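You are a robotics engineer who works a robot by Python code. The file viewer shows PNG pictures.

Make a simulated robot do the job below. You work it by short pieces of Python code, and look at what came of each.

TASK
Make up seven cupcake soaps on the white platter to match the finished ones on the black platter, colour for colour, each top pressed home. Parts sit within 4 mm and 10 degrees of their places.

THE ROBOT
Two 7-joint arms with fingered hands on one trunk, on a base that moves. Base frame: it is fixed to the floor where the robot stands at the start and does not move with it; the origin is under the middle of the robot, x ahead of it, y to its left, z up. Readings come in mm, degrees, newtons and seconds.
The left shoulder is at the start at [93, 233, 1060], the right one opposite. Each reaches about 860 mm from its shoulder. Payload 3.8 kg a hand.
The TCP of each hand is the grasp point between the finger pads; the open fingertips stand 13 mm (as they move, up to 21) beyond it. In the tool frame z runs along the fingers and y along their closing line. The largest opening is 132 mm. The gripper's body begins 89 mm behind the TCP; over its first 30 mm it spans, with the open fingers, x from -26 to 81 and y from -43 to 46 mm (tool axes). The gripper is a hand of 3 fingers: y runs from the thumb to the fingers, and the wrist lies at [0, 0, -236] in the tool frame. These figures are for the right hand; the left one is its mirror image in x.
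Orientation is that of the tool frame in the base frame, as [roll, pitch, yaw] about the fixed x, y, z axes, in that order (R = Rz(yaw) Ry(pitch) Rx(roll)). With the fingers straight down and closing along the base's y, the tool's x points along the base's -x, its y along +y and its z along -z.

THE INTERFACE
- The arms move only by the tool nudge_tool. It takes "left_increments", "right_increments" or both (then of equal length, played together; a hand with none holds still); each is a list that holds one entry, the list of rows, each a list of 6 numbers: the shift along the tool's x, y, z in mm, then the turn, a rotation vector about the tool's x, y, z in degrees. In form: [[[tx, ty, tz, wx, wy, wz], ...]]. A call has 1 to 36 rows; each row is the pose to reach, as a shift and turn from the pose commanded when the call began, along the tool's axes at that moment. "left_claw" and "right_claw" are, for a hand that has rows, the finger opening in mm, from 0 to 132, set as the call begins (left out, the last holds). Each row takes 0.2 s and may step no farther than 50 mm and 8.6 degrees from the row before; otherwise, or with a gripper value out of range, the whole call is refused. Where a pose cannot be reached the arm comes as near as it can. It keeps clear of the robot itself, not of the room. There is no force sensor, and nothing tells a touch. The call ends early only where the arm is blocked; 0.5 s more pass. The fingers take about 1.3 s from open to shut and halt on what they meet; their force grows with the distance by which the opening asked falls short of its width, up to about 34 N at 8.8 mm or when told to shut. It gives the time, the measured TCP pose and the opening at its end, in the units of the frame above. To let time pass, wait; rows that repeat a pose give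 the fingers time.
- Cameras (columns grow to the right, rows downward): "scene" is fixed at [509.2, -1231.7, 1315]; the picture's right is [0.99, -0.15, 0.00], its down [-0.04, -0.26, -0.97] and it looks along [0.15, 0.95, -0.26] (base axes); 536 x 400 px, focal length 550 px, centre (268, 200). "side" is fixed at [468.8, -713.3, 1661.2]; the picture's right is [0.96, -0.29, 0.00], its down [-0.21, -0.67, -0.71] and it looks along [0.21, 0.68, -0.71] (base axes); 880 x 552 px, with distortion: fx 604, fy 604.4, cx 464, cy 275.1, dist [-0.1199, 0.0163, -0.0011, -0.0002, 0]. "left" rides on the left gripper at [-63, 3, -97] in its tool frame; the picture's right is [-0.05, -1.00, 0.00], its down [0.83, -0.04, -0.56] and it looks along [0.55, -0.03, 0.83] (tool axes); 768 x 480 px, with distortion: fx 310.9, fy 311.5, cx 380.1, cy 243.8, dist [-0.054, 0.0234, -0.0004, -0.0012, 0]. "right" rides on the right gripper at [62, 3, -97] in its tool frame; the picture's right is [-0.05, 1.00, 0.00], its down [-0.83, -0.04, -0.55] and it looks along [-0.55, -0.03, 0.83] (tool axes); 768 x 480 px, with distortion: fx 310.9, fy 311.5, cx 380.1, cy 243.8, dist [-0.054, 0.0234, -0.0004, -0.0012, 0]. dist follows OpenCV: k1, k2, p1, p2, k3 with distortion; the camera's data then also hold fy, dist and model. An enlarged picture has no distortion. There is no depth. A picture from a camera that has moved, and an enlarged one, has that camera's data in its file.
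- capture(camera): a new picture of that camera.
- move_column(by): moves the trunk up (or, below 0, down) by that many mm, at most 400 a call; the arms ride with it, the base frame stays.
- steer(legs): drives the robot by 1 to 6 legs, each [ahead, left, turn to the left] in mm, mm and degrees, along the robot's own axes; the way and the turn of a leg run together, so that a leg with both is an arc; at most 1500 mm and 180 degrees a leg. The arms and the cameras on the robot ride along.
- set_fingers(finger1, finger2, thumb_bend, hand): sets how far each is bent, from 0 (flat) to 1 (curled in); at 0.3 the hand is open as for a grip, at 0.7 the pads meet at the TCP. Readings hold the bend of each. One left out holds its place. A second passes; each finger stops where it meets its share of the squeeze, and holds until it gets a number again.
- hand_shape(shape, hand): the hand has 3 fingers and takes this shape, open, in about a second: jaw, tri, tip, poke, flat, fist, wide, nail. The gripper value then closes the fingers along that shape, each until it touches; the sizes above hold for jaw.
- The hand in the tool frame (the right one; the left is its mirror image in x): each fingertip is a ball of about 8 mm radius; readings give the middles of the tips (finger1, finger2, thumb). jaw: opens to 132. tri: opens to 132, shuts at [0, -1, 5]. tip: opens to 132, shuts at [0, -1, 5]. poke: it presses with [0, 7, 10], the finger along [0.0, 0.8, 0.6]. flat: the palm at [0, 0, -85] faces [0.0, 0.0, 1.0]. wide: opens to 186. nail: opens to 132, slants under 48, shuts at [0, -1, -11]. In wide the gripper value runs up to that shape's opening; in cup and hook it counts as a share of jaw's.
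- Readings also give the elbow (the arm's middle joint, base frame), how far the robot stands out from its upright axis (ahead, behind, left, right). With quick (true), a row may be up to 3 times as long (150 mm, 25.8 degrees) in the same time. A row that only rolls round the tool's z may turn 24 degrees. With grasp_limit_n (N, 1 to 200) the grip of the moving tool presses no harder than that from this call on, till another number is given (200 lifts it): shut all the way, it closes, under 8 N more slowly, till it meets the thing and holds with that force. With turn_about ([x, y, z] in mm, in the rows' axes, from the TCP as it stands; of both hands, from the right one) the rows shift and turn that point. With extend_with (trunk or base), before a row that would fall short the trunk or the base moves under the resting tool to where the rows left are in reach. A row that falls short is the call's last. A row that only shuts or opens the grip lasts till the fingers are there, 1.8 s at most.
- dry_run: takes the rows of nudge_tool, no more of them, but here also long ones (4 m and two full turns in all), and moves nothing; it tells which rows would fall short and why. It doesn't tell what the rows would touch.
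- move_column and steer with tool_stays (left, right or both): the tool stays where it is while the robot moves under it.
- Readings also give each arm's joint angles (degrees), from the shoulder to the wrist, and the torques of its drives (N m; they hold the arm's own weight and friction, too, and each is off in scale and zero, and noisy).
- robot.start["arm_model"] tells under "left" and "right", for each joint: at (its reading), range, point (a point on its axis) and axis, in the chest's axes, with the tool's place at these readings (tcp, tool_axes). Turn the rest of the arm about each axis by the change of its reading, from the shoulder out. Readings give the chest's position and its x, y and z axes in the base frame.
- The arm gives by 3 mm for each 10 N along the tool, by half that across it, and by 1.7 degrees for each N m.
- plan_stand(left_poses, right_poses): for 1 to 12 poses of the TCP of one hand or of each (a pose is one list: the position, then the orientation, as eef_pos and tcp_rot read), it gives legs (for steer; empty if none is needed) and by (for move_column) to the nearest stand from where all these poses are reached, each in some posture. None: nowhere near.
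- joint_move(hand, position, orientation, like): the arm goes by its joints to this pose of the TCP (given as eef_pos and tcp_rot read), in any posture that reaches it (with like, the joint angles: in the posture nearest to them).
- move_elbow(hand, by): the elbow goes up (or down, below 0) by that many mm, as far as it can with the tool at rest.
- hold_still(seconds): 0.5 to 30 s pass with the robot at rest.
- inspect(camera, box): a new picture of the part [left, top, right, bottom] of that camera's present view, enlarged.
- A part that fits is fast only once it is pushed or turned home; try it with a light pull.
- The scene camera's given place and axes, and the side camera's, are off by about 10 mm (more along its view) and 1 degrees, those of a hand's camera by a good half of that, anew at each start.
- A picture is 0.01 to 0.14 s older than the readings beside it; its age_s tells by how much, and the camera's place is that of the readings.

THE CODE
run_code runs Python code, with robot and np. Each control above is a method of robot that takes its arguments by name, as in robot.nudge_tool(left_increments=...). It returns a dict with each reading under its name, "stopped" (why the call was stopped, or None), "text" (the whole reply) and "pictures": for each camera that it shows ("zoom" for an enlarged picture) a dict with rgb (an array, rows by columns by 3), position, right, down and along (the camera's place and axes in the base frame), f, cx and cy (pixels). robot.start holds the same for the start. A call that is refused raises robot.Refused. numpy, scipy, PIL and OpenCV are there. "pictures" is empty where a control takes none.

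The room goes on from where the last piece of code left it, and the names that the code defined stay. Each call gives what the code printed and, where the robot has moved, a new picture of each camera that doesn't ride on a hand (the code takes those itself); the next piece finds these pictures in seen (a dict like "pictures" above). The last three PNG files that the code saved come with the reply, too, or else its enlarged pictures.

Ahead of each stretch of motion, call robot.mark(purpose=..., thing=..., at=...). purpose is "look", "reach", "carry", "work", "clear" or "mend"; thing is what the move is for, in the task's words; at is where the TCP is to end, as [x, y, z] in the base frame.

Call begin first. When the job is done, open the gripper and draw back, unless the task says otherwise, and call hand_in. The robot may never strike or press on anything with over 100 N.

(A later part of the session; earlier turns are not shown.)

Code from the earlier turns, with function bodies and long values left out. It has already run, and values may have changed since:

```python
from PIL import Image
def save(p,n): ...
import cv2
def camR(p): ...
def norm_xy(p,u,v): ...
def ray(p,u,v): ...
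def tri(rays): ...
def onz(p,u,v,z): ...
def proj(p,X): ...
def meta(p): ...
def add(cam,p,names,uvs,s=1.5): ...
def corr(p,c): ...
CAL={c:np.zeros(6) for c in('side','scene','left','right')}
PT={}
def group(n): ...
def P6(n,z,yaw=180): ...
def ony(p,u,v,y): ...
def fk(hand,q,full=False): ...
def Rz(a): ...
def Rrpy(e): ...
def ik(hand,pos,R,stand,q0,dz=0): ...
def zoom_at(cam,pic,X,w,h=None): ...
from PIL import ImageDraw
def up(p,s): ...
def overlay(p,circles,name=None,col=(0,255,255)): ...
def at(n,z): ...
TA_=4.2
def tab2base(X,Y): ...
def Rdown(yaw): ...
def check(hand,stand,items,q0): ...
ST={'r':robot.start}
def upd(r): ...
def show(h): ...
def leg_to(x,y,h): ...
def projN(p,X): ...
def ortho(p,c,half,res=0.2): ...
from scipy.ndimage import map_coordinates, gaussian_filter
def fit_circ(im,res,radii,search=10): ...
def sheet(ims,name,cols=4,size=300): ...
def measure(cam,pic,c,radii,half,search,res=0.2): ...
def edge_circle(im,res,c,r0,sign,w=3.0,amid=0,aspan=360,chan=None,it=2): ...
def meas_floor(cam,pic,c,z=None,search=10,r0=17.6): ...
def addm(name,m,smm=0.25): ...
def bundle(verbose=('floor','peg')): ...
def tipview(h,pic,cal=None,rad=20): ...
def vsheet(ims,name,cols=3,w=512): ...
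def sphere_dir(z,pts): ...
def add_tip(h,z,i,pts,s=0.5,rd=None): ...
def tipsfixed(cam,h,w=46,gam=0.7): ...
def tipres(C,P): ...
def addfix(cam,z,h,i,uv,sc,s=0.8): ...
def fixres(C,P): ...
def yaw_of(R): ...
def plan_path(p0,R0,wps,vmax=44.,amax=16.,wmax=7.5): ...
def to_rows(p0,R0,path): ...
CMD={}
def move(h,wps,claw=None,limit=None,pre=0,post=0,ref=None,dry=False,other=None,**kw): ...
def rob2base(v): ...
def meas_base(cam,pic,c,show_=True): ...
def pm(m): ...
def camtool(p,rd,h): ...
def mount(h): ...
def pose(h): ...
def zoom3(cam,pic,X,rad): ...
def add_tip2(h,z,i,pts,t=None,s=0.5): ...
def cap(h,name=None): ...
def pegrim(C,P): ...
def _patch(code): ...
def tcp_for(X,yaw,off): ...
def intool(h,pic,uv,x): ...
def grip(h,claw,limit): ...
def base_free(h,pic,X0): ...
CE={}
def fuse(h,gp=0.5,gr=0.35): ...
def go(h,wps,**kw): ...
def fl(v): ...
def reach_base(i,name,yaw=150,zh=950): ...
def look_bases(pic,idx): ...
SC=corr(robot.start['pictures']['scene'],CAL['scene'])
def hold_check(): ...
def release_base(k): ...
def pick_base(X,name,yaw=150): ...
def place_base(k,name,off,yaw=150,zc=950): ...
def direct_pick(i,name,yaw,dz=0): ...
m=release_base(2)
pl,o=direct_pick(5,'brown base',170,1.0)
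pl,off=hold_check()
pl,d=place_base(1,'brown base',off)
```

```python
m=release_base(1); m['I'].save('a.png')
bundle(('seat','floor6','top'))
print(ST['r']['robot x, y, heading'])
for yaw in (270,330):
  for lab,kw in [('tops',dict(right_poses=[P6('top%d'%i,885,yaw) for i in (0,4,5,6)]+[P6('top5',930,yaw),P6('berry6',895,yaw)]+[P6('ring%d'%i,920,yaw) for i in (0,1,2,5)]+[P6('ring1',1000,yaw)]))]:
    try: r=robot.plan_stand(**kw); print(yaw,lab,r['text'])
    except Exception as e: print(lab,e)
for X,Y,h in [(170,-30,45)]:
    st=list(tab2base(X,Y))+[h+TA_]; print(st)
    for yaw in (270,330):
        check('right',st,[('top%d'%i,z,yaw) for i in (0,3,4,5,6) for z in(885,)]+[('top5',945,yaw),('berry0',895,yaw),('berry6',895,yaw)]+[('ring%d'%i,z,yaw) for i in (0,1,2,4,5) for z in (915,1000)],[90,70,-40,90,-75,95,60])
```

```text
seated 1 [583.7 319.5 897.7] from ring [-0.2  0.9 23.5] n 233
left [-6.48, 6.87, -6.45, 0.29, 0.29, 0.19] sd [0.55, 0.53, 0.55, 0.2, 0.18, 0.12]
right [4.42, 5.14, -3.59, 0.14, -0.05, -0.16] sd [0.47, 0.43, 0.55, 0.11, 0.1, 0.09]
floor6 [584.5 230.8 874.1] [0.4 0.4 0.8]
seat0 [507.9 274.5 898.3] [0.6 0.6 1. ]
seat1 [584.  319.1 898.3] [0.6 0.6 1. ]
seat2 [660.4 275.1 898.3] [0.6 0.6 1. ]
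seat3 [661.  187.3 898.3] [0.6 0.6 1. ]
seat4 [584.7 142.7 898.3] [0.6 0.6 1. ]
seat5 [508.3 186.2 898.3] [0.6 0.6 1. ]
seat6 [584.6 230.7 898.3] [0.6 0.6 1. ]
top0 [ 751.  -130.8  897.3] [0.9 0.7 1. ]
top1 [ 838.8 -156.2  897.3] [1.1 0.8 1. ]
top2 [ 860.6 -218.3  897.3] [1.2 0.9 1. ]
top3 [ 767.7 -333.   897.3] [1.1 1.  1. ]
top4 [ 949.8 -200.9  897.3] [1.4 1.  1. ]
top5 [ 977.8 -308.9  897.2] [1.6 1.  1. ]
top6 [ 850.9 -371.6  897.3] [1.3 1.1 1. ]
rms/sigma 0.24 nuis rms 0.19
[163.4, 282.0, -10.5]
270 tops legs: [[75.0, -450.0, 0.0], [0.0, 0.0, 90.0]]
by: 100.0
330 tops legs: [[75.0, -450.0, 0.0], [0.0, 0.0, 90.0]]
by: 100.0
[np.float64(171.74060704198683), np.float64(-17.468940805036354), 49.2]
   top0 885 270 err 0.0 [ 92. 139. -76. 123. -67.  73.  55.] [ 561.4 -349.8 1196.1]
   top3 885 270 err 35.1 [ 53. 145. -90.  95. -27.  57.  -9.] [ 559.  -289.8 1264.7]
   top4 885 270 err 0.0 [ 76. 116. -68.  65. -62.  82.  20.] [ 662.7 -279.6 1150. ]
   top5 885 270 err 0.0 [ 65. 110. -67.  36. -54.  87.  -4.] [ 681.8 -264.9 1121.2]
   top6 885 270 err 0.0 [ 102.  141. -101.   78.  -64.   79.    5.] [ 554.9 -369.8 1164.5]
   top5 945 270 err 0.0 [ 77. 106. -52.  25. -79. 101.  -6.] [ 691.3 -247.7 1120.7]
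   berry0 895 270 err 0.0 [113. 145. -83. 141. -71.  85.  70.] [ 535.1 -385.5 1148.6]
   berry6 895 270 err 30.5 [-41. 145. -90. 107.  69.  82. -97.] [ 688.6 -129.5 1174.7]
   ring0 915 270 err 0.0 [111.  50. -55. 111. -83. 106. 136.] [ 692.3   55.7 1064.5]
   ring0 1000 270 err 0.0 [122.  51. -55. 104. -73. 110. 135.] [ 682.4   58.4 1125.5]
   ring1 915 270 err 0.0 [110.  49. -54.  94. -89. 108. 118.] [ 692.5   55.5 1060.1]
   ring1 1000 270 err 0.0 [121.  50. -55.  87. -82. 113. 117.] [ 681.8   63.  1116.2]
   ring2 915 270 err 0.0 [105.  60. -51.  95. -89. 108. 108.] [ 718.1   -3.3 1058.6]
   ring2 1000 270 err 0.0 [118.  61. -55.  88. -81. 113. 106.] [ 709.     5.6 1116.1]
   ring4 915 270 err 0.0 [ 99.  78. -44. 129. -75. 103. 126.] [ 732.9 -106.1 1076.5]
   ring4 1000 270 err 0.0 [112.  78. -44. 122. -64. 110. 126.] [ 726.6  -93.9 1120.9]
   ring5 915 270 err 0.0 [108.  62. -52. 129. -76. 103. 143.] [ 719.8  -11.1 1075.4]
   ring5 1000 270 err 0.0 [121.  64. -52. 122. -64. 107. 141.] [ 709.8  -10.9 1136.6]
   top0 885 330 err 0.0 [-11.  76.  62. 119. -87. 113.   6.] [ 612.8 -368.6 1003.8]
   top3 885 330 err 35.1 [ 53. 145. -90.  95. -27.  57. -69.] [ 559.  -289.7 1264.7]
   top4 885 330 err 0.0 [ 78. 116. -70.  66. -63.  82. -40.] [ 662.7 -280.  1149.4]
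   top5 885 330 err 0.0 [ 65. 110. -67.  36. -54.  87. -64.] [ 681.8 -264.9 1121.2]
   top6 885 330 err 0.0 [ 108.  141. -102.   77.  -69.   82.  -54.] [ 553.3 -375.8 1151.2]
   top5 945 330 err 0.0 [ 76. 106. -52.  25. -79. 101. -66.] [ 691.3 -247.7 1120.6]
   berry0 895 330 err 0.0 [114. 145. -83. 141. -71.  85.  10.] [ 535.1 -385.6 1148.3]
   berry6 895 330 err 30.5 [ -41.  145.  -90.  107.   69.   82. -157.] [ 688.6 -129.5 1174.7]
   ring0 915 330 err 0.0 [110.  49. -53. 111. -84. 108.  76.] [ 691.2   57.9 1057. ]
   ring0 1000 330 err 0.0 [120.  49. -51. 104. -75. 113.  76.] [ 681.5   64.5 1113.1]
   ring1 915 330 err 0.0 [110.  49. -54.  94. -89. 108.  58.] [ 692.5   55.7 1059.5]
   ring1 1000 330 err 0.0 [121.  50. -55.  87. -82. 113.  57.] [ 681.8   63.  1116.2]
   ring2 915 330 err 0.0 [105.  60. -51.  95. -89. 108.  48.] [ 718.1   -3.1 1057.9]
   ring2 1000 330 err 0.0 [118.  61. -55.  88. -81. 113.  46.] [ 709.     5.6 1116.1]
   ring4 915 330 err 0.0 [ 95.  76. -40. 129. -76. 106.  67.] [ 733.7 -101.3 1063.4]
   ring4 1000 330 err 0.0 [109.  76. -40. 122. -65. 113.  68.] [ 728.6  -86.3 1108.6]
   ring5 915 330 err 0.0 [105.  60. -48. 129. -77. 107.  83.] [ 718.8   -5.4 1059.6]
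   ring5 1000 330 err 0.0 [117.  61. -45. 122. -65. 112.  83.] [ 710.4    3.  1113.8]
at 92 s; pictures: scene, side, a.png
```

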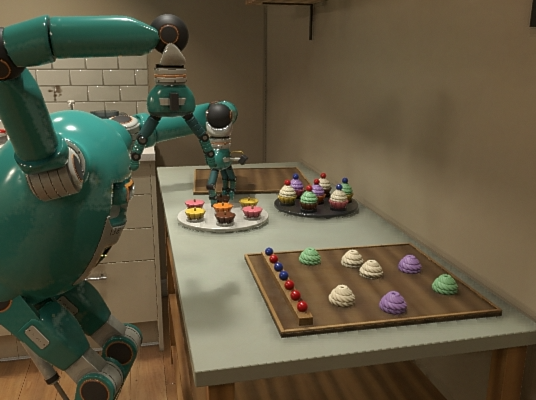

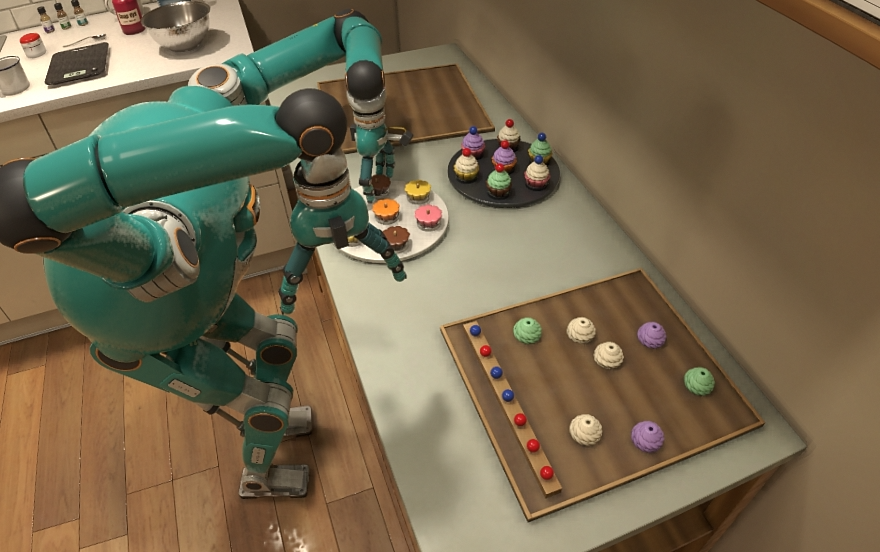

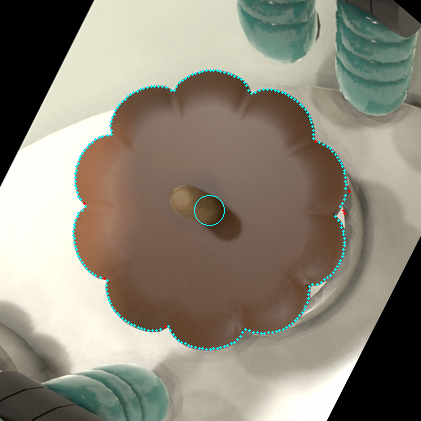

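```python
LPARK=rob2base([340,330,1060]); hd=ST['r']['robot x, y, heading'][2]
def virt(st,X,yaw):
    v=Rz(-st[2])@(np.array(X,float)-[st[0],st[1],0]); return rob2base(v),Rdown(yaw-st[2]+hd)
def dryseq(st,seq,park):
    p0,R0=pose('right'); pl0,Rl0=pose('left')
    path=[(rob2base(park[0]),Rdown(park[1]+hd))]*2+[virt(st,X,y) for X,y in seq]
    lp=[(pl0+[0,0,60],Rl0)]+[(LPARK,Rl0)]*(len(path)-1)
    t=robot.dry_run(right_increments=[to_rows(p0,R0,path)],left_increments=[to_rows(pl0,Rl0,lp)])['text']
    print('   ',t.split('left fingertips')[0].strip())
for X,Y,h in [(178,-70,37),(178,-30,45),(178,-100,30)]:
    st=list(tab2base(X,Y))+[h+TA_]; print(X,Y,h,np.round(st))
    for yaw in (270,):
        seqs=[[(at('top0',940),yaw),(at('top0',882),yaw),(at('top0',960),yaw),(at('ring1',985),yaw),(at('ring1',912),yaw),(at('ring1',960),yaw),(at('top5',940),yaw),(at('top5',882),yaw),(at('top5',950),yaw),(at('ring0',985),yaw),(at('ring0',912),yaw),(at('ring0',960),yaw),(at('top6',950),yaw),(at('top6',882),yaw)],
              [(at('top0',940),yaw),(at('ring1',1000),yaw),(at('berry6',950),yaw),(at('berry6',893),yaw),(at('berry6',950),yaw),(at('ring5',1000),yaw),(at('ring5',940),yaw),(at('berry0',950),yaw),(at('berry0',893),yaw),(at('ring0',1000),yaw),(at('top3',950),yaw),(at('top3',882),yaw)]]
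        for s in seqs: dryseq(st,s,([400,-380,1060],yaw-st[2]))
```

```text
178 -70 37 [183. -57.  41.]
    right hand would fall short: row 6, 7, 8, 9, 12, 13, 14, 15 (row 6: joint 2 at its end (1 is at the shoulder); short by 197.0 mm and 0.0 degrees; another posture of the arm reaches the last pose; with extend_with the robot looks for a place from which the rows are in reach)
    right hand would fall short: row 4, 5, 8, 9, 10, 12, 13 (row 4: joint 2 at its end (1 is at the shoulder); short by 197.0 mm and 0.0 degrees; another posture of the arm reaches the last pose; with extend_with the robot looks for a place from which the rows are in reach)
178 -30 45 [180. -17.  49.]
    right hand would fall short: row 6, 7, 8, 9, 12, 13, 14, 15 (row 6: joint 2 at its end (1 is at the shoulder); short by 87.0 mm and 0.0 degrees; another posture of the arm reaches the last pose; with extend_with the robot looks for a place from which the rows are in reach)
    right hand would fall short: row 4, 5, 12, 13 (row 4: joint 2 at its end (1 is at the shoulder); short by 90.0 mm and 0.0 degrees; another posture of the arm reaches the last pose; with extend_with the robot looks for a place from which the rows are in reach)
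178 -100 30 [185. -87.  34.]
    right hand would fall short: row 6, 7, 8, 9, 11, 12, 13, 14, 15 (row 6: joint 2 at its end (1 is at the shoulder); short by 291.0 mm and 0.0 degrees; another posture of the arm reaches the last pose; with extend_with the robot looks for a place from which the rows are in reach)
    right hand would fall short: row 4, 5, 8, 9, 10, 12, 13 (row 4: joint 2 at its end (1 is at the shoulder); short by 293.0 mm and 0.0 degrees; another posture of the arm reaches the last pose; with extend_with the robot looks for a place from which the rows are in reach)
at 92 s; pictures: scene, side
```

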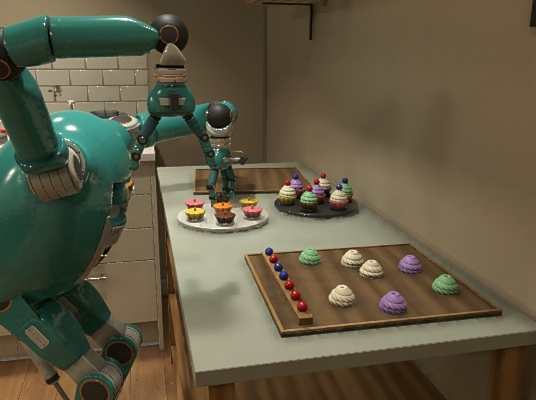

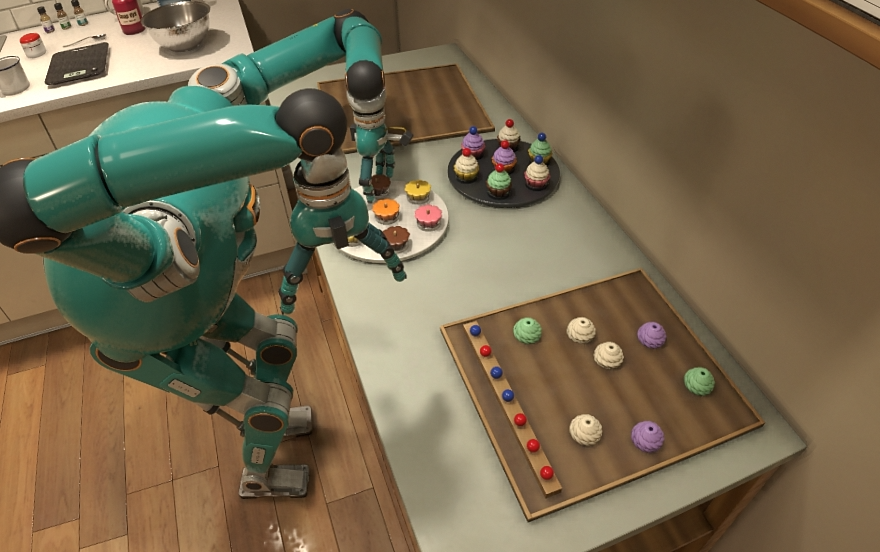

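```python
def track(hand,stand,q,seq,step=40):
    q=np.array(q,float); out=[]; prev=None
    for X,yaw in seq:
        X=np.array(X,float); n=1 if prev is None else max(1,int(np.linalg.norm(X-prev[0])/step))
        for k in range(1,n+1):
            t=k/n; Xi=X if prev is None else prev[0]+(X-prev[0])*t; yi=yaw if prev is None else prev[1]+(yaw-prev[1])*t
            q,e,el=ik(hand,Xi,Rdown(yi),stand,q)
        out.append((q.copy(),e,el)); prev=(X,yaw)
    return out
for X,Y,h in [(178,-100,30),(178,-70,37),(178,-120,37)]:
    st=list(tab2base(X,Y))+[h+TA_]; print(X,Y,h,np.round(st))
    names=[('top0',950),('top0',882),('ring1',975),('ring1',912),('top5',935),('ring0',975),('top6',940),('top6',882),('ring5',975),('top3',940),('top3',882),('ring1',1000),('berry0',893),('ring5',1000),('berry6',893)]
    o=track('right',st,[95,105,-55,115,-75,92,50],[(at(n,z),270) for n,z in names],80)
    for (n,z),(q,e,el) in zip(names,o): print('   ',n,z,'%.1f'%e,np.round(q),el)
```

```text
178 -100 30 [185. -87.  34.]
    top0 950 0.0 [102.  99. -54. 112. -72. 100.  76.] [ 654.  -407.4 1126.6]
    top0 882 0.0 [ 95.  99. -58. 116. -77.  89.  76.] [ 652.8 -413.4 1115.1]
    ring1 975 0.0 [135.  14. -68.  42. -85. 104.  93.] [ 571.    29.  1138.8]
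    ring1 912 0.0 [128.  15. -70.  50. -87.  98.  97.] [ 590.    23.1 1103.8]
    top5 935 0.0 [108.  87. -67.  41. -88. 102.  14.] [ 687.9 -351.1 1110.7]
    ring0 975 0.0 [135.  22. -70.  72. -77. 101. 115.] [ 604.4   -2.  1150.4]
    top6 940 0.0 [103. 119. -75.  86. -72.  93.  27.] [ 573.3 -480.3 1152.6]
    top6 882 0.0 [100. 119. -82.  89. -71.  82.  27.] [ 574.2 -480.6 1150.2]
    ring5 975 0.0 [135.  38. -72.  97. -70.  96. 125.] [ 652.8  -72.4 1170.7]
    top3 940 0.0 [114. 129. -80. 109. -72.  94.  42.] [ 527.4 -509.1 1148.8]
    top3 882 0.0 [111. 129. -88. 113. -74.  83.  42.] [ 527.7 -509.1 1148.4]
    ring1 1000 0.0 [142.  14. -81.  38. -72. 101.  90.] [ 555.1   28.6 1170.1]
    berry0 893 0.0 [122. 102. -82. 133. -74.  85.  92.] [ 643.7 -414.  1144.9]
    ring5 1000 0.0 [143.  40. -79.  94. -63.  92. 121.] [ 638.5  -81.7 1210.6]
    berry6 893 10.7 [116. 145. -90. 124. -75.  88.  38.] [ 441.7 -538.7 1139.4]
178 -70 37 [183. -57.  41.]
    top0 950 0.0 [ 96. 119. -56. 117. -66.  92.  68.] [ 614.5 -396.  1163.9]
    top0 882 0.0 [ 90. 119. -63. 122. -72.  80.  69.] [ 617.  -394.7 1161.6]
    ring1 975 0.0 [129.  33. -68.  69. -82. 104. 107.] [ 641.6   35.3 1135.5]
    ring1 912 0.0 [123.  34. -70.  74. -85.  98. 109.] [ 653.    31.5 1101.9]
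    top5 935 0.0 [101. 101. -70.  43. -80.  99.   9.] [ 683.4 -327.8 1121.5]
    ring0 975 0.0 [132.  37. -70.  89. -74. 100. 125.] [ 650.    17.9 1152.9]
    top6 940 0.0 [110. 132. -86.  84. -72.  93.  19.] [ 560.9 -440.9 1152.7]
    top6 882 0.0 [109. 131. -95.  87. -71.  82.  19.] [ 561.8 -441.9 1148.8]
    ring5 975 0.0 [135.  52. -74. 110. -66.  93. 131.] [ 681.4  -55.9 1182.7]
    top3 940 0.0 [123. 143. -88. 108. -76.  99.  34.] [ 508.7 -473.1 1123.4]
    top3 882 0.0 [123. 144. -98. 111. -79.  89.  34.] [ 504.7 -475.7 1117.5]
    ring1 1000 0.0 [141.  35. -85.  66. -67.  96. 103.] [ 624.6   25.7 1192.7]
    berry0 893 0.0 [128. 121. -91. 139. -74.  87.  86.] [ 612.1 -410.6 1135.3]
    ring5 1000 0.0 [146.  54. -84. 108. -59.  89. 126.] [ 663.2  -69.4 1227.9]
    berry6 893 68.7 [ 98. 145. -90. 110. -68.  83.  26.] [ 490.7 -458.6 1182.8]
178 -120 37 [ 186. -107.   41.]
    top0 950 0.0 [ 98. 109. -53. 116. -69.  96.  77.] [ 657.7 -411.9 1144.3]
    top0 882 0.0 [ 91. 110. -58. 120. -74.  85.  77.] [ 657.7 -414.3 1138.8]
    ring1 975 0.0 [132.  22. -68.  49. -85. 104.  98.] [ 597.1   29.6 1136.4]
    ring1 912 0.0 [126.  23. -70.  56. -87.  99. 101.] [ 613.5   24.9 1101.7]
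    top5 935 0.0 [100. 100. -67.  51. -81.  99.  18.] [ 690.1 -372.8 1120.1]
    ring0 975 0.0 [133.  29. -69.  75. -78. 101. 119.] [ 621.7    5.5 1146.8]
    top6 940 0.0 [106. 130. -81.  90. -71.  92.  27.] [ 573.9 -482.9 1158.5]
    top6 882 0.0 [105. 129. -90.  93. -71.  81.  27.] [ 575.8 -482.7 1156. ]
    ring5 975 0.0 [135.  44. -74.  99. -69.  95. 128.] [ 667.5  -64.1 1173.8]
    top3 940 0.0 [120. 138. -85. 113. -73.  96.  43.] [ 531.9 -512.5 1135.7]
    top3 882 0.0 [118. 139. -94. 116. -77.  86.  43.] [ 529.9 -513.9 1133.5]
    ring1 1000 0.0 [141.  23. -84.  45. -70. 100.  95.] [ 581.6   25.8 1176.7]
    berry0 893 0.0 [126. 110. -87. 137. -73.  85.  94.] [ 655.8 -414.6 1144.9]
    ring5 1000 0.0 [144.  46. -82.  97. -62.  91. 124.] [ 651.8  -75.4 1216.9]
    berry6 893 52.6 [112. 145. -90. 121. -74.  90.  41.] [ 495.2 -521.7 1148.3]
at 92 s; pictures: none, as the robot has not moved
```

```python
p,R=pose('left')
robot.mark(purpose='clear',thing='bases on the white platter',at=fl(LPARK))
pl=go('left',[dict(p=[p[0],p[1],985],yaw=150,v=25,r=45),dict(p=LPARK,yaw=150)]); show('left')
stB=list(tab2base(176,-102))+[35.0]
X,Rr=virt(stB,at('top0',1000),270); print(X,yaw_of(Rr))
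robot.mark(purpose='reach',thing='green top',at=fl(X))
r=upd(robot.joint_move(hand='right',position=fl(X),orientation=[180,0,float(yaw_of(Rr))],like=[108,99,-54,108,-68,105,76])); show('right'); print(r['right_elbow'])
def dryseq(st,seq):
    p0,R0=pose('right'); path=[virt(st,X,y) for X,y in seq]
    t=robot.dry_run(right_increments=[to_rows(p0,R0,path)])['text']
    print('   ',t.split('right fingertips')[0].strip())
yaw=270
for X,Y,h in [(176,-102,31),(160,-102,35),(150,-102,38)]:
    st=list(tab2base(X,Y))+[h+TA_]; print(X,Y,h)
    dryseq(st,[(at(n,z),yaw) for n,z in [('top0',950),('top0',882),('top0',960),('ring1',975),('ring1',912),('ring1',960),('top5',935),('top5',882),('top5',940),('ring0',975),('ring0',912),('ring0',960),('top6',950),('top6',882)]])
    dryseq(st,[(at(n,z),yaw) for n,z in [('top0',950),('ring1',975),('top3',950),('top3',882),('top3',950),('ring5',975),('berry0',950),('berry0',893),('ring1',1000),('berry6',950),('berry6',893)]])
```

```text
t 94.9 at [ 557.3  543.5 1059.4] err [-0.6 -1.1 -0.6] rpy [-180.0, 0.2, 150.0] open 71.4
t 94.9 left [557.7, 543.1, 1059.3] [-180.0, 0.2, 150.0] open 71.4 tips [[-11.2, 44.0, 4.2], [12.4, 42.0, 4.7], [0.3, -45.3, 4.4]] q [119.1, 104.9, -47.6, 121.6, -52.9, 113.7, -53.7] base [163.4, 282.0, -10.5] chest [209.9, 276.8, 1050.8]
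[ 531.5 -152.5 1000. ] -135.50000000000003
t 97.7 right [531.8, -152.6, 999.6] [-179.7, -0.1, -135.5] open 131.7 tips [[12.6, 73.9, 4.8], [-12.1, 73.7, 5.3], [-0.5, -74.9, 3.6]] q [105.9, 99.1, -49.9, 108.2, -69.7, 107.8, 75.8] base [163.4, 282.0, -10.5] chest [210.7, 275.9, 1050.0]
[275.7, -273.0, 1136.3]
176 -102 31
    every row is in reach
    right hand would fall short: row 10, 11 (row 10: joint 2, 6 at its end (1 is at the shoulder); short by 13.0 mm and 0.0 degrees; another posture of the arm reaches the last pose; with extend_with the robot looks for a place from which the rows are in reach)
160 -102 35
    every row is in reach
    right hand would fall short: row 10, 11 (row 10: joint 2 at its end (1 is at the shoulder); short by 57.0 mm and 0.0 degrees; another posture of the arm reaches the last pose; with extend_with the robot looks for a place from which the rows are in reach)
150 -102 38
    every row is in reach
    right hand would fall short: row 10, 11 (row 10: joint 2, 6 at its end (1 is at the shoulder); short by 85.0 mm and 0.0 degrees; another posture of the arm reaches the last pose; with extend_with the robot looks for a place from which the rows are in reach)
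at 98 s; pictures: scene, side
```

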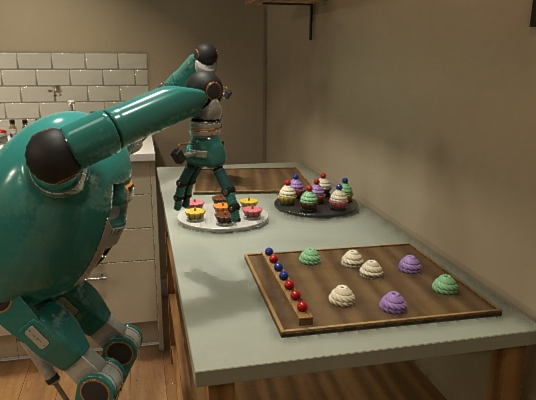

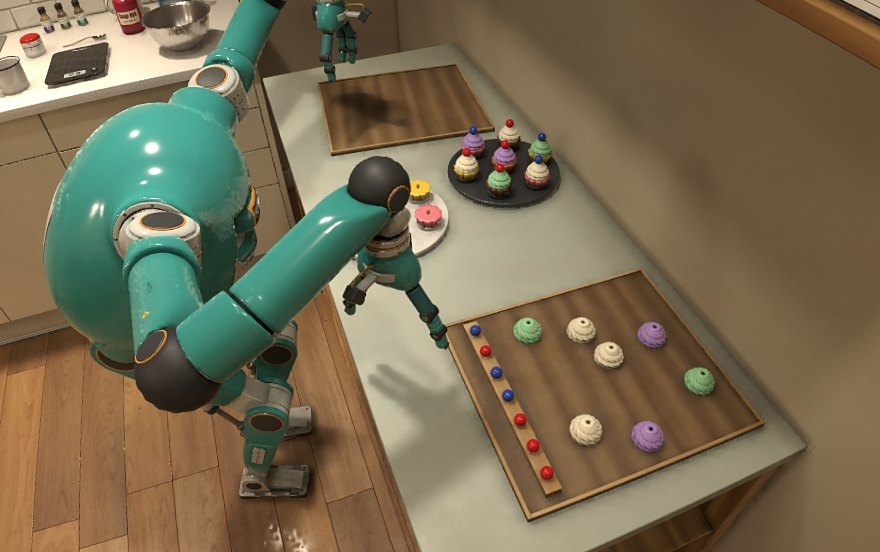

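```python
for X,Y,h in [(176,-105,28),(176,-115,29),(170,-110,28),(178,-105,26)]:
    st=list(tab2base(X,Y))+[h+TA_]; print(X,Y,h)
    dryseq(st,[(at(n,z),yaw) for n,z in [('top0',950),('top0',882),('top0',960),('ring1',975),('ring1',912),('ring1',960),('top5',935),('top5',882),('top5',940),('ring0',975),('ring0',912),('ring0',960),('top6',950),('top6',882)]])
    dryseq(st,[(at(n,z),yaw) for n,z in [('top0',950),('ring1',975),('top3',950),('top3',882),('top3',950),('ring5',975),('berry0',950),('berry0',893),('ring1',1000),('berry6',950),('berry6',893)]])
pr=cap('right','a.png')
```

```text
176 -105 28
    every row is in reach
    every row is in reach
176 -115 29
    every row is in reach
    every row is in reach
170 -110 28
    every row is in reach
    every row is in reach
178 -105 26
    every row is in reach
    every row is in reach
at 98 s; pictures: scene, side, a.png
```

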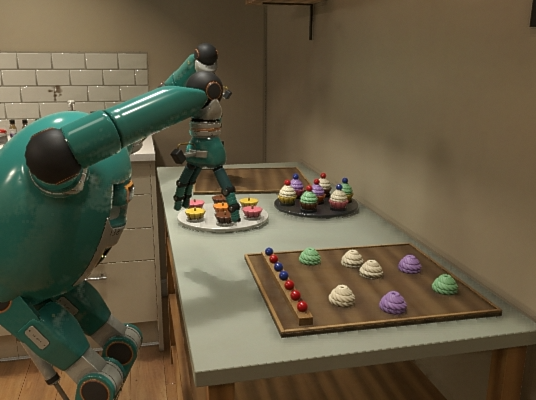

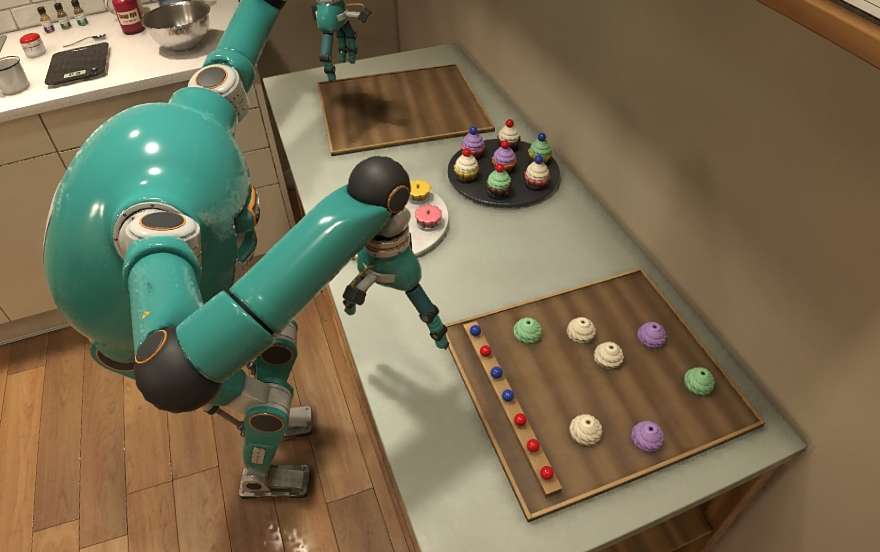

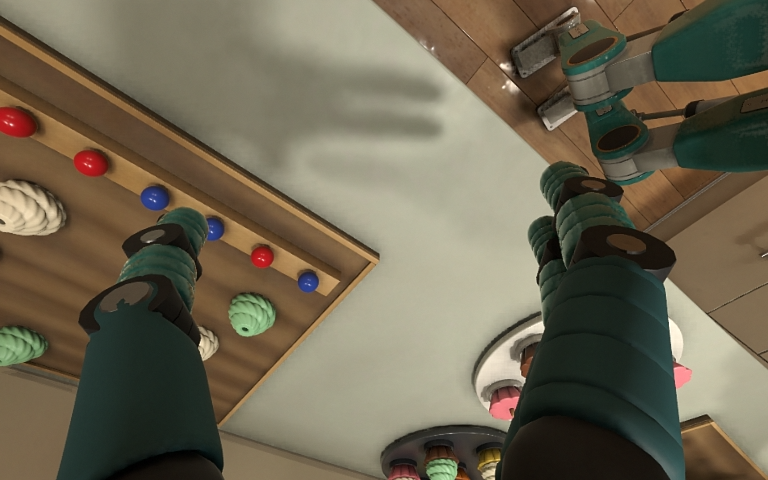

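```python
def persp(p,X,half,res=0.1):
    """view on the plane through X normal to the line of sight"""
    d=np.array(X,float)-p['position']; L=np.linalg.norm(d); d/=L; e1=np.array(p['right'])-d*(d@p['right']); e1/=np.linalg.norm(e1); e2=np.cross(e1,d)
    g=np.arange(-half,half+1e-6,res); A_,B_=np.meshgrid(g,-g); uv=projN(p,np.array(X)+A_[...,None]*e1+B_[...,None]*e2).astype(np.float32)
    return cv2.remap(np.asarray(p['rgb']).astype(np.uint8),uv[...,0].copy(),uv[...,1].copy(),cv2.INTER_CUBIC),e1,e2,L
def meas_ball(cam,pic,X,col,half=16,z=None):
    z=z or zoom3(cam,pic,X,half+6); q=corr(z,CAL[cam]); res=0.1; im,e1,e2,L=persp(q,X,half,res); c0=(im.shape[0]-1)/2
    def chan(f):
        f=gaussian_filter(f,(1.5,1.5,0))+4; return (f[...,0]/(f[...,1]+f[...,0]) if col=='r' else f[...,2]/(f[...,2]+0.5*f[...,0]+0.5*f[...,1]))*100
    ch=chan(im.astype(float)); mk=(ch>(74 if col=='r' else 60)).astype(np.uint8); n,lab,stt,cen=cv2.connectedComponentsWithStats(mk); j=1+stt[1:,4].argmax()
    c=[(cen[j][0]-c0)*res,-(cen[j][1]-c0)*res]
    d,r,Q=edge_circle(im,res,c,9.0,-1,2.5,chan=chan)
    Xn=np.array(X,float)+d[0]*e1+d[1]*e2; I=Image.fromarray(np.clip(255*(im/255.)**.7,0,255).astype(np.uint8)); D=ImageDraw.Draw(I)
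    for p in Q: x,y=c0+p[0]/res,c0-p[1]/res; D.ellipse([x-1,y-1,x+1,y+1],fill=(0,255,255))
    return dict(X=Xn,r=r,n=len(Q),z=z,uv=proj(q,Xn),I=I,pxmm=q['f']/L,cam=cam,o=q['position'])
BC='brbbrrr'
mb={i:meas_ball('right',pr,PT['berry%d'%i],BC[i]) for i in (0,1,3,4)}
for i,m in mb.items(): print(i,m['X']-PT['berry%d'%i],round(m['r'],2),m['n']); addm('berry%d'%i,m)
sheet([m['I'] for m in mb.values()],'b.png')
bundle(('berry0','berry6','top0'))
stB=list(tab2base(172,-110))+[32.2]; leg=leg_to(*stB); print(stB,leg)
robot.mark(purpose='reach',thing='green top',at=fl(at('top0',1000)))
r=upd(robot.steer(legs=[leg])); show('right'); show('left')
CMD['right']=None; CMD['left']=None; CE.clear()
pr=cap('right','a.png')
```

```text
0 [0.7 0.3 0.7] 9.42 93
1 [0.7 0.2 0.6] 9.31 91
3 [0.6 0.2 0.5] 9.41 102
4 [0.5 0.2 0.4] 9.3 90
left [-6.5, 6.88, -6.46, 0.28, 0.29, 0.19] sd [0.54, 0.53, 0.55, 0.2, 0.18, 0.12]
right [4.46, 5.11, -3.52, 0.13, -0.06, -0.15] sd [0.46, 0.41, 0.54, 0.1, 0.1, 0.08]
berry0 [ 663.8 -115.8  889.9] [0.7 0.5 0.9]
berry6 [ 682.9 -386.   889.9] [0.9 1.  0.9]
top0 [ 750.9 -130.7  897.5] [0.9 0.7 1. ]
rms/sigma 0.24 nuis rms 0.2
[np.float64(179.59429176664628), np.float64(-97.10762258873774), 32.2] [-56.762338730149814, -384.20863643852965, 42.7]
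t 101.7 right [744.7, -167.9, 999.4] [-179.8, 0.0, -93.4] open 131.7 tips [[12.6, 73.9, 4.8], [-12.1, 73.7, 5.3], [-0.5, -74.9, 3.6]] q [105.8, 99.2, -49.8, 108.1, -69.6, 107.8, 75.8] base [176.4, -93.9, 31.7] chest [219.6, -66.8, 1049.4]
t 101.7 left [297.3, 363.7, 1060.5] [-180.0, 0.1, -167.8] open 71.4 tips [[-11.2, 44.0, 4.2], [12.4, 42.0, 4.7], [0.3, -45.3, 4.4]] q [119.4, 104.8, -47.4, 121.5, -52.8, 114.1, -53.4] base [176.4, -93.9, 31.7] chest [219.6, -66.8, 1049.4]
at 102 s; pictures: scene, side, b.png, a.png
```

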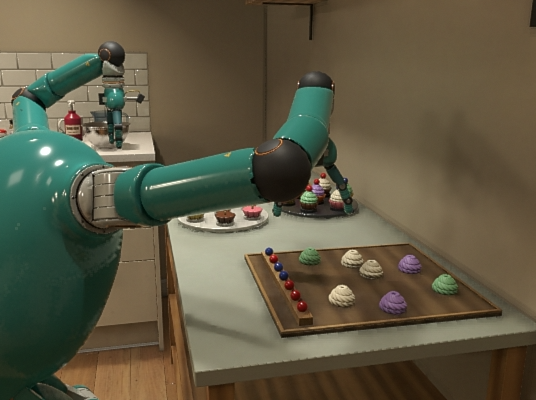

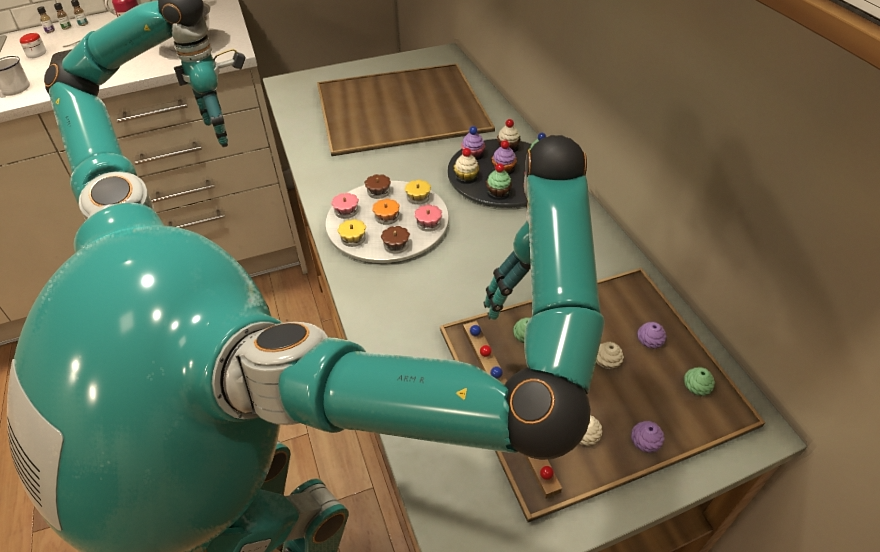

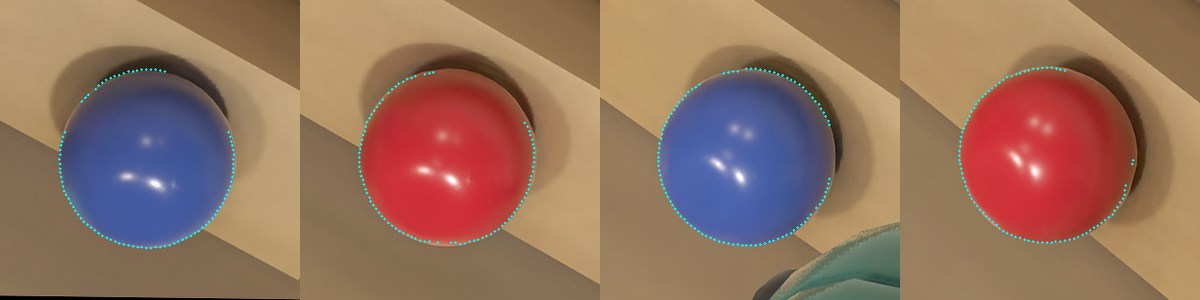

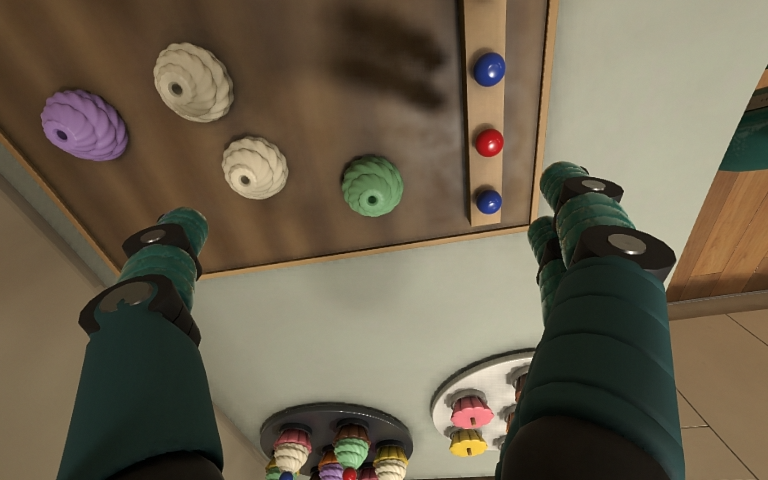

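```python
def meas_hole(cam,pic,X,z=None,search=5):
    z=z or zoom3(cam,pic,X,20); q=corr(z,CAL[cam]); res=0.05; half=13; im=ortho(q,X,half,res); n=im.shape[0]; c0=(n-1)/2
    g=gaussian_filter(np.log(im.astype(float).mean(-1)+10),3); gy,gx=np.gradient(g); r0=2.9
    k=int(r0/res)+25; yy,xx=np.mgrid[-k:k+1,-k:k+1]; rr=np.hypot(xx,yy)+1e-6; W=np.exp(-((rr-r0/res)/10)**2)
    cc=cv2.filter2D(gx,-1,W*xx/rr)+cv2.filter2D(gy,-1,W*yy/rr); yy,xx=np.mgrid[:n,:n]; cc[np.hypot(xx-c0,yy-c0)>search/res]=-1e9
    y,x=np.unravel_index(cc.argmax(),cc.shape); d=np.array([(x-c0)*res,-(y-c0)*res])
    Xn=np.array(X,float)+[d[0],d[1],0]; I=Image.fromarray(np.clip(255*(im/255.)**.8,0,255).astype(np.uint8)); D=ImageDraw.Draw(I)
    for r in (3,4.2,8.5):
        for a in np.linspace(0,2*np.pi,24,endpoint=False):
            u,v=x+r/res*np.cos(a),y+r/res*np.sin(a); D.ellipse([u-1.5,v-1.5,u+1.5,v+1.5],fill=(255,0,0))
    return dict(X=Xn,z=z,uv=proj(q,Xn),I=I,pxmm=q['f']/(camR(q)[2]@(Xn-q['position'])),cam=cam,o=q['position'])
mh={i:meas_hole('right',pr,PT['top%d'%i]) for i in (0,1,2,4)}
for i,m in mh.items(): print(i,m['X']-PT['top%d'%i])
sheet([m['I'] for m in mh.values()],'a.png',4,380)
# side profile with a mm grid
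def profile(n,zfloor=868):
    z=zoom_at('scene',SC,PT[n]-[0,0,14],40); q=corr(z,CAL['scene']); im,e1,e2,L=persp(q,PT[n]-[0,0,14],30,0.08)
    return Image.fromarray(np.clip(255*(im/255.)**.8,0,255).astype(np.uint8))
sheet([profile(n) for n in ('top0','top6','top5','top4')],'b.png',2,600)
z=zoom3('right',pr,PT['top4']-[0,0,14],32); save(z,'c.png')
```

```text
0 [-0.4  0.8  0. ]
1 [-1.1  0.9  0. ]
2 [-1.5  1.3  0. ]
4 [-2.   1.1  0. ]
at 102 s; pictures: a.png, b.png, c.png
```

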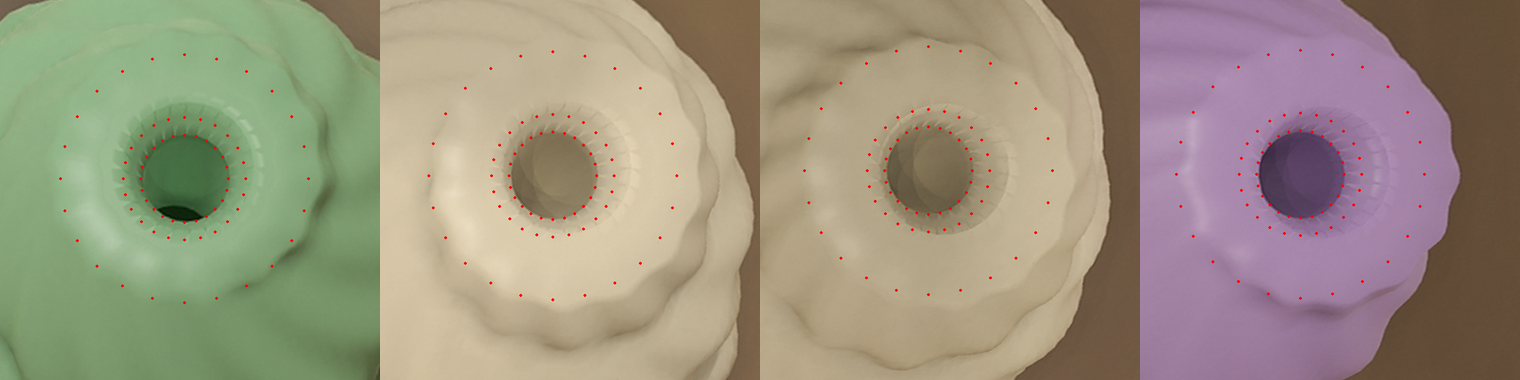

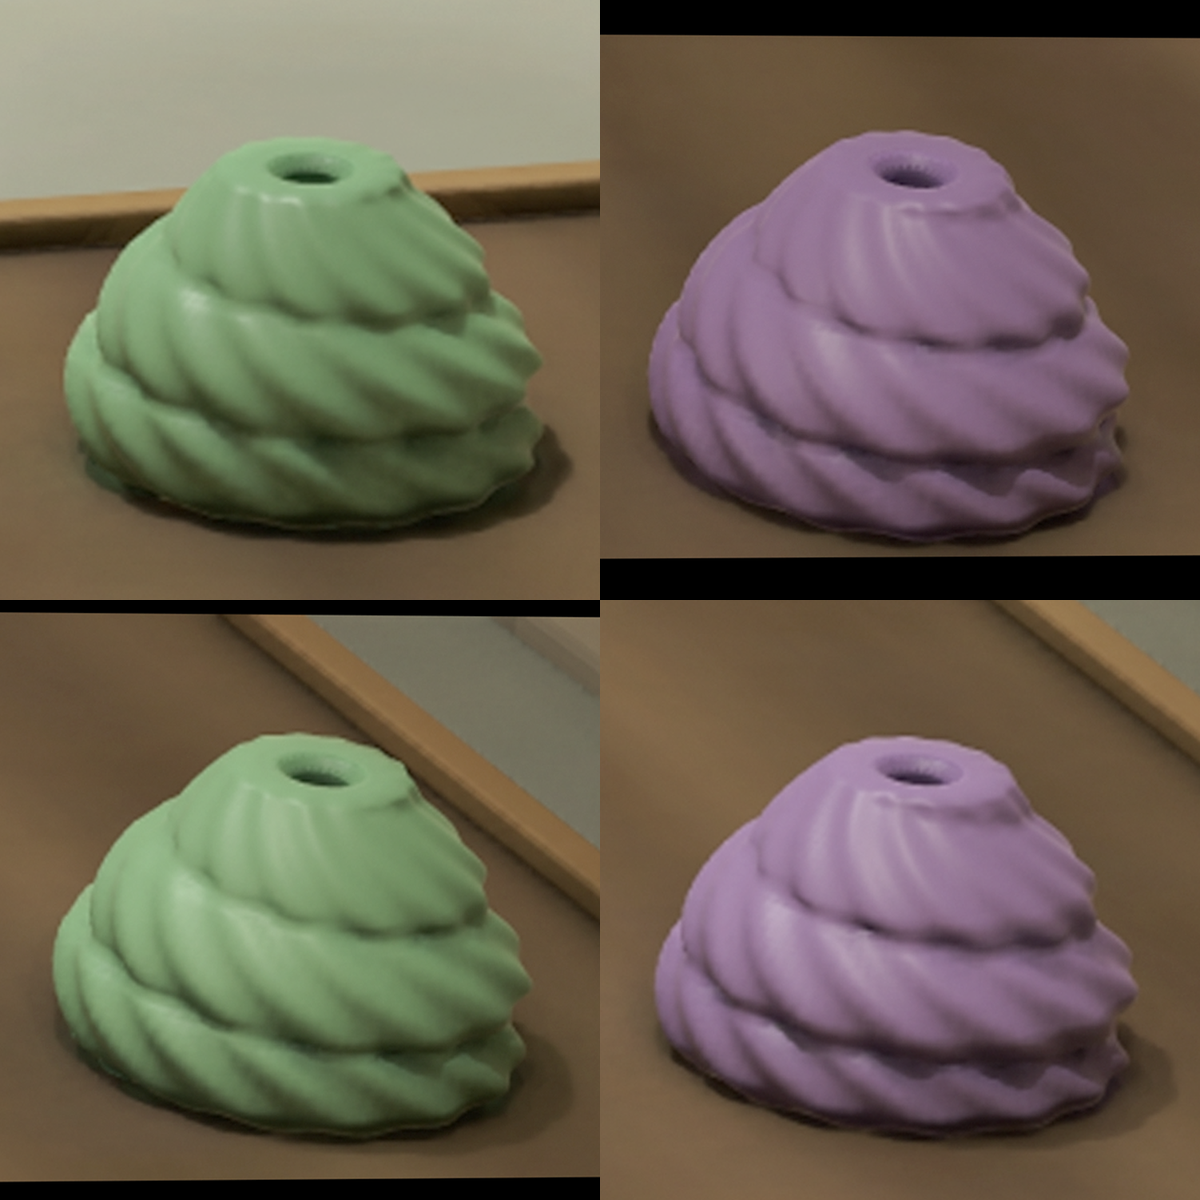

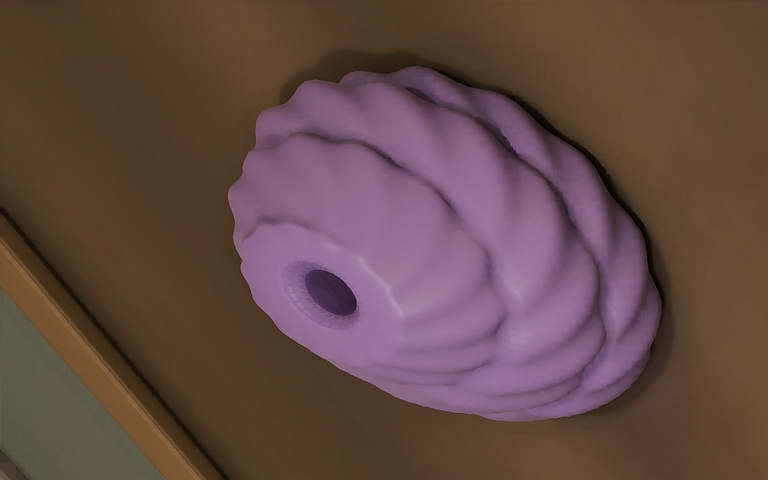

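```python
for i,m in mh.items(): addm('top%d'%i,m,0.25 if i<2 else 0.4)
for i in (0,1,2):
    m=meas_ball('right',pr,PT['berry%d'%i],BC[i]); addm('berry%d'%i,m); print(i,m['X']-PT['berry%d'%i],round(m['r'],2),m['n'])
bundle(('top','berry0','seat6'))
robot.mark(purpose='reach',thing='green top',at=fl(at('top0',884)))
pr=go('right',[dict(p=at('top0',935),yaw=270)],claw=64); save(pr,'a.png')
m=meas_hole('right',pr,PT['top0']); print(m['X']-PT['top0']); m['I'].save('b.png')
show('right')
ir,zr=tipview('right',pr); vsheet(ir,'c.png')
```

```text
0 [-0.6  0.9  0.7] 9.14 95
1 [-0.8  0.9  0.5] 9.24 106
2 [-0.6  1.5  0.3] 9.13 99
left [-6.48, 6.86, -6.34, 0.31, 0.31, 0.19] sd [0.54, 0.53, 0.54, 0.2, 0.18, 0.12]
right [4.51, 5.23, -3.63, 0.07, -0.06, -0.13] sd [0.44, 0.4, 0.52, 0.09, 0.09, 0.08]
berry0 [ 663.3 -115.5  890. ] [0.5 0.5 0.7]
seat6 [584.5 230.8 898. ] [0.6 0.6 1. ]
top0 [ 750.8 -130.5  897.4] [0.6 0.5 0.8]
top1 [ 838.2 -155.7  897.4] [0.8 0.6 0.8]
top2 [ 859.8 -217.5  897.4] [0.8 0.6 0.8]
top3 [ 767.1 -332.2  897.4] [0.8 0.8 0.8]
top4 [ 948.9 -200.2  897.4] [1.  0.7 0.8]
top5 [ 976.9 -308.1  897.4] [1.2 0.8 0.8]
top6 [ 850.2 -370.7  897.4] [1.  0.9 0.8]
rms/sigma 0.26 nuis rms 0.24
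  t 103.1 at [ 751.3 -131.8  934.6] err [ 0.5 -1.3 -0.4] rpy [-179.9, 0.2, -90.0] open 69.2
[-0.5 -0.2  0. ]
t 103.1 right [752.0, -131.8, 934.2] [-179.9, 0.2, -90.0] open 69.2 tips [[12.4, 40.5, 5.3], [-11.9, 40.8, 5.5], [0.0, -44.1, 3.7]] q [99.7, 93.9, -52.4, 110.4, -75.5, 99.5, 76.1] base [176.5, -94.1, 31.7] chest [218.4, -67.2, 1048.9]
at 103 s; pictures: scene, side, a.png, b.png, c.png
```

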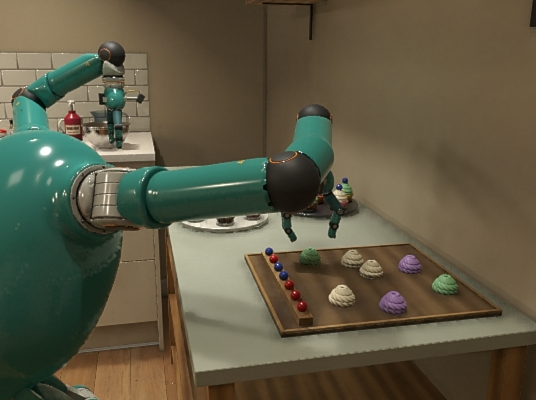

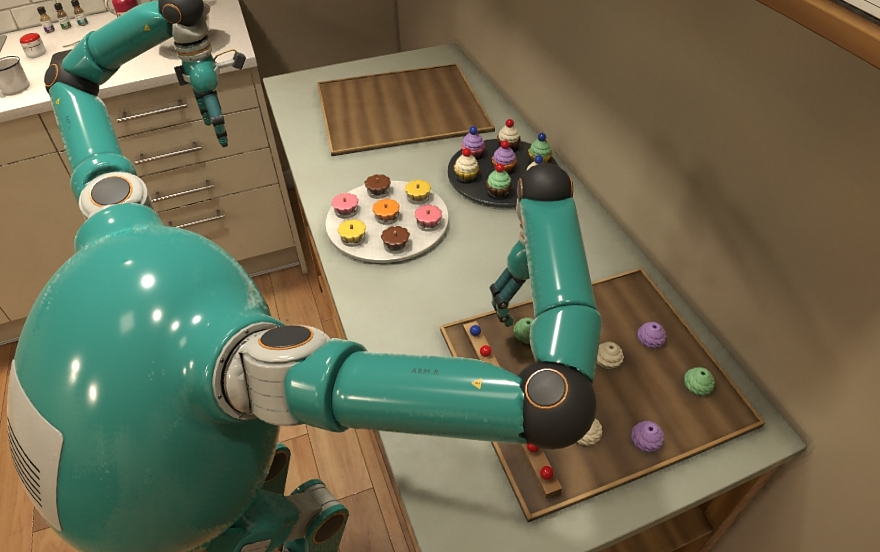

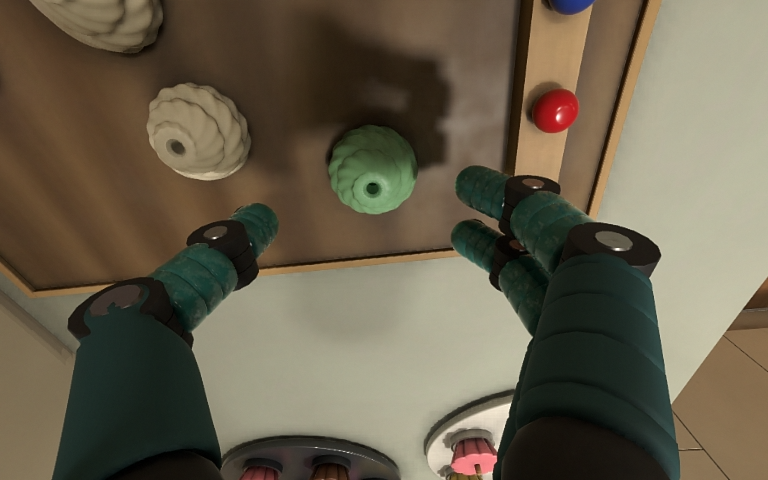

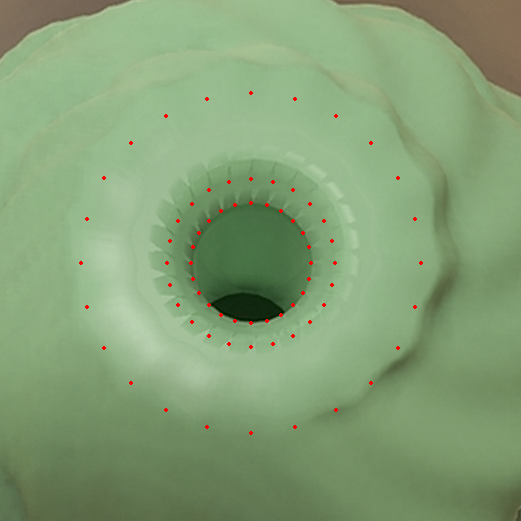

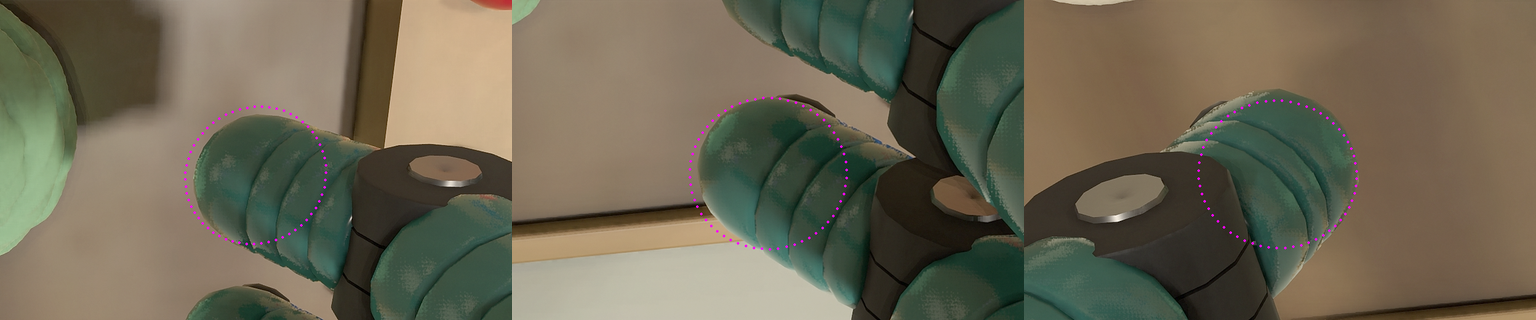

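```python
addm('top0',m)
G=tcp_for([m['X'][0],m['X'][1],884],270,[0,1.8,0])
robot.mark(purpose='reach',thing='green top',at=fl(G))
pr=go('right',[dict(p=G+[0,0,20],yaw=270),dict(p=G,v=10)]); save(pr,'a.png'); show('right')
m=meas_hole('right',pr,PT['top0']); p,R=pose('right'); print(m['X']-PT['top0'],'in tool',R.T@(m['X']-p))
zz=zoom_at('scene',SC,p+[0,0,2],66); save(up(zz,1.8),'b.png')
```

```text
t 104.5 at [ 752.1 -131.9  884.9] err [-0.1 -1.3  0.9] rpy [-179.8, -0.2, -90.0] open 63.1
t 104.5 right [751.8, -131.9, 884.8] [-179.8, -0.2, -90.0] open 63.1 tips [[12.6, 40.0, 5.4], [-12.0, 39.3, 5.2], [-0.2, -41.1, 4.4]] q [94.0, 93.7, -54.4, 112.7, -79.4, 93.1, 76.3] base [176.5, -94.1, 31.7] chest [218.5, -67.1, 1048.9]
[-1.   2.1  0. ] in tool [ -3.5   2.2 -12.5]
at 105 s; pictures: scene, side, a.png, b.png
```

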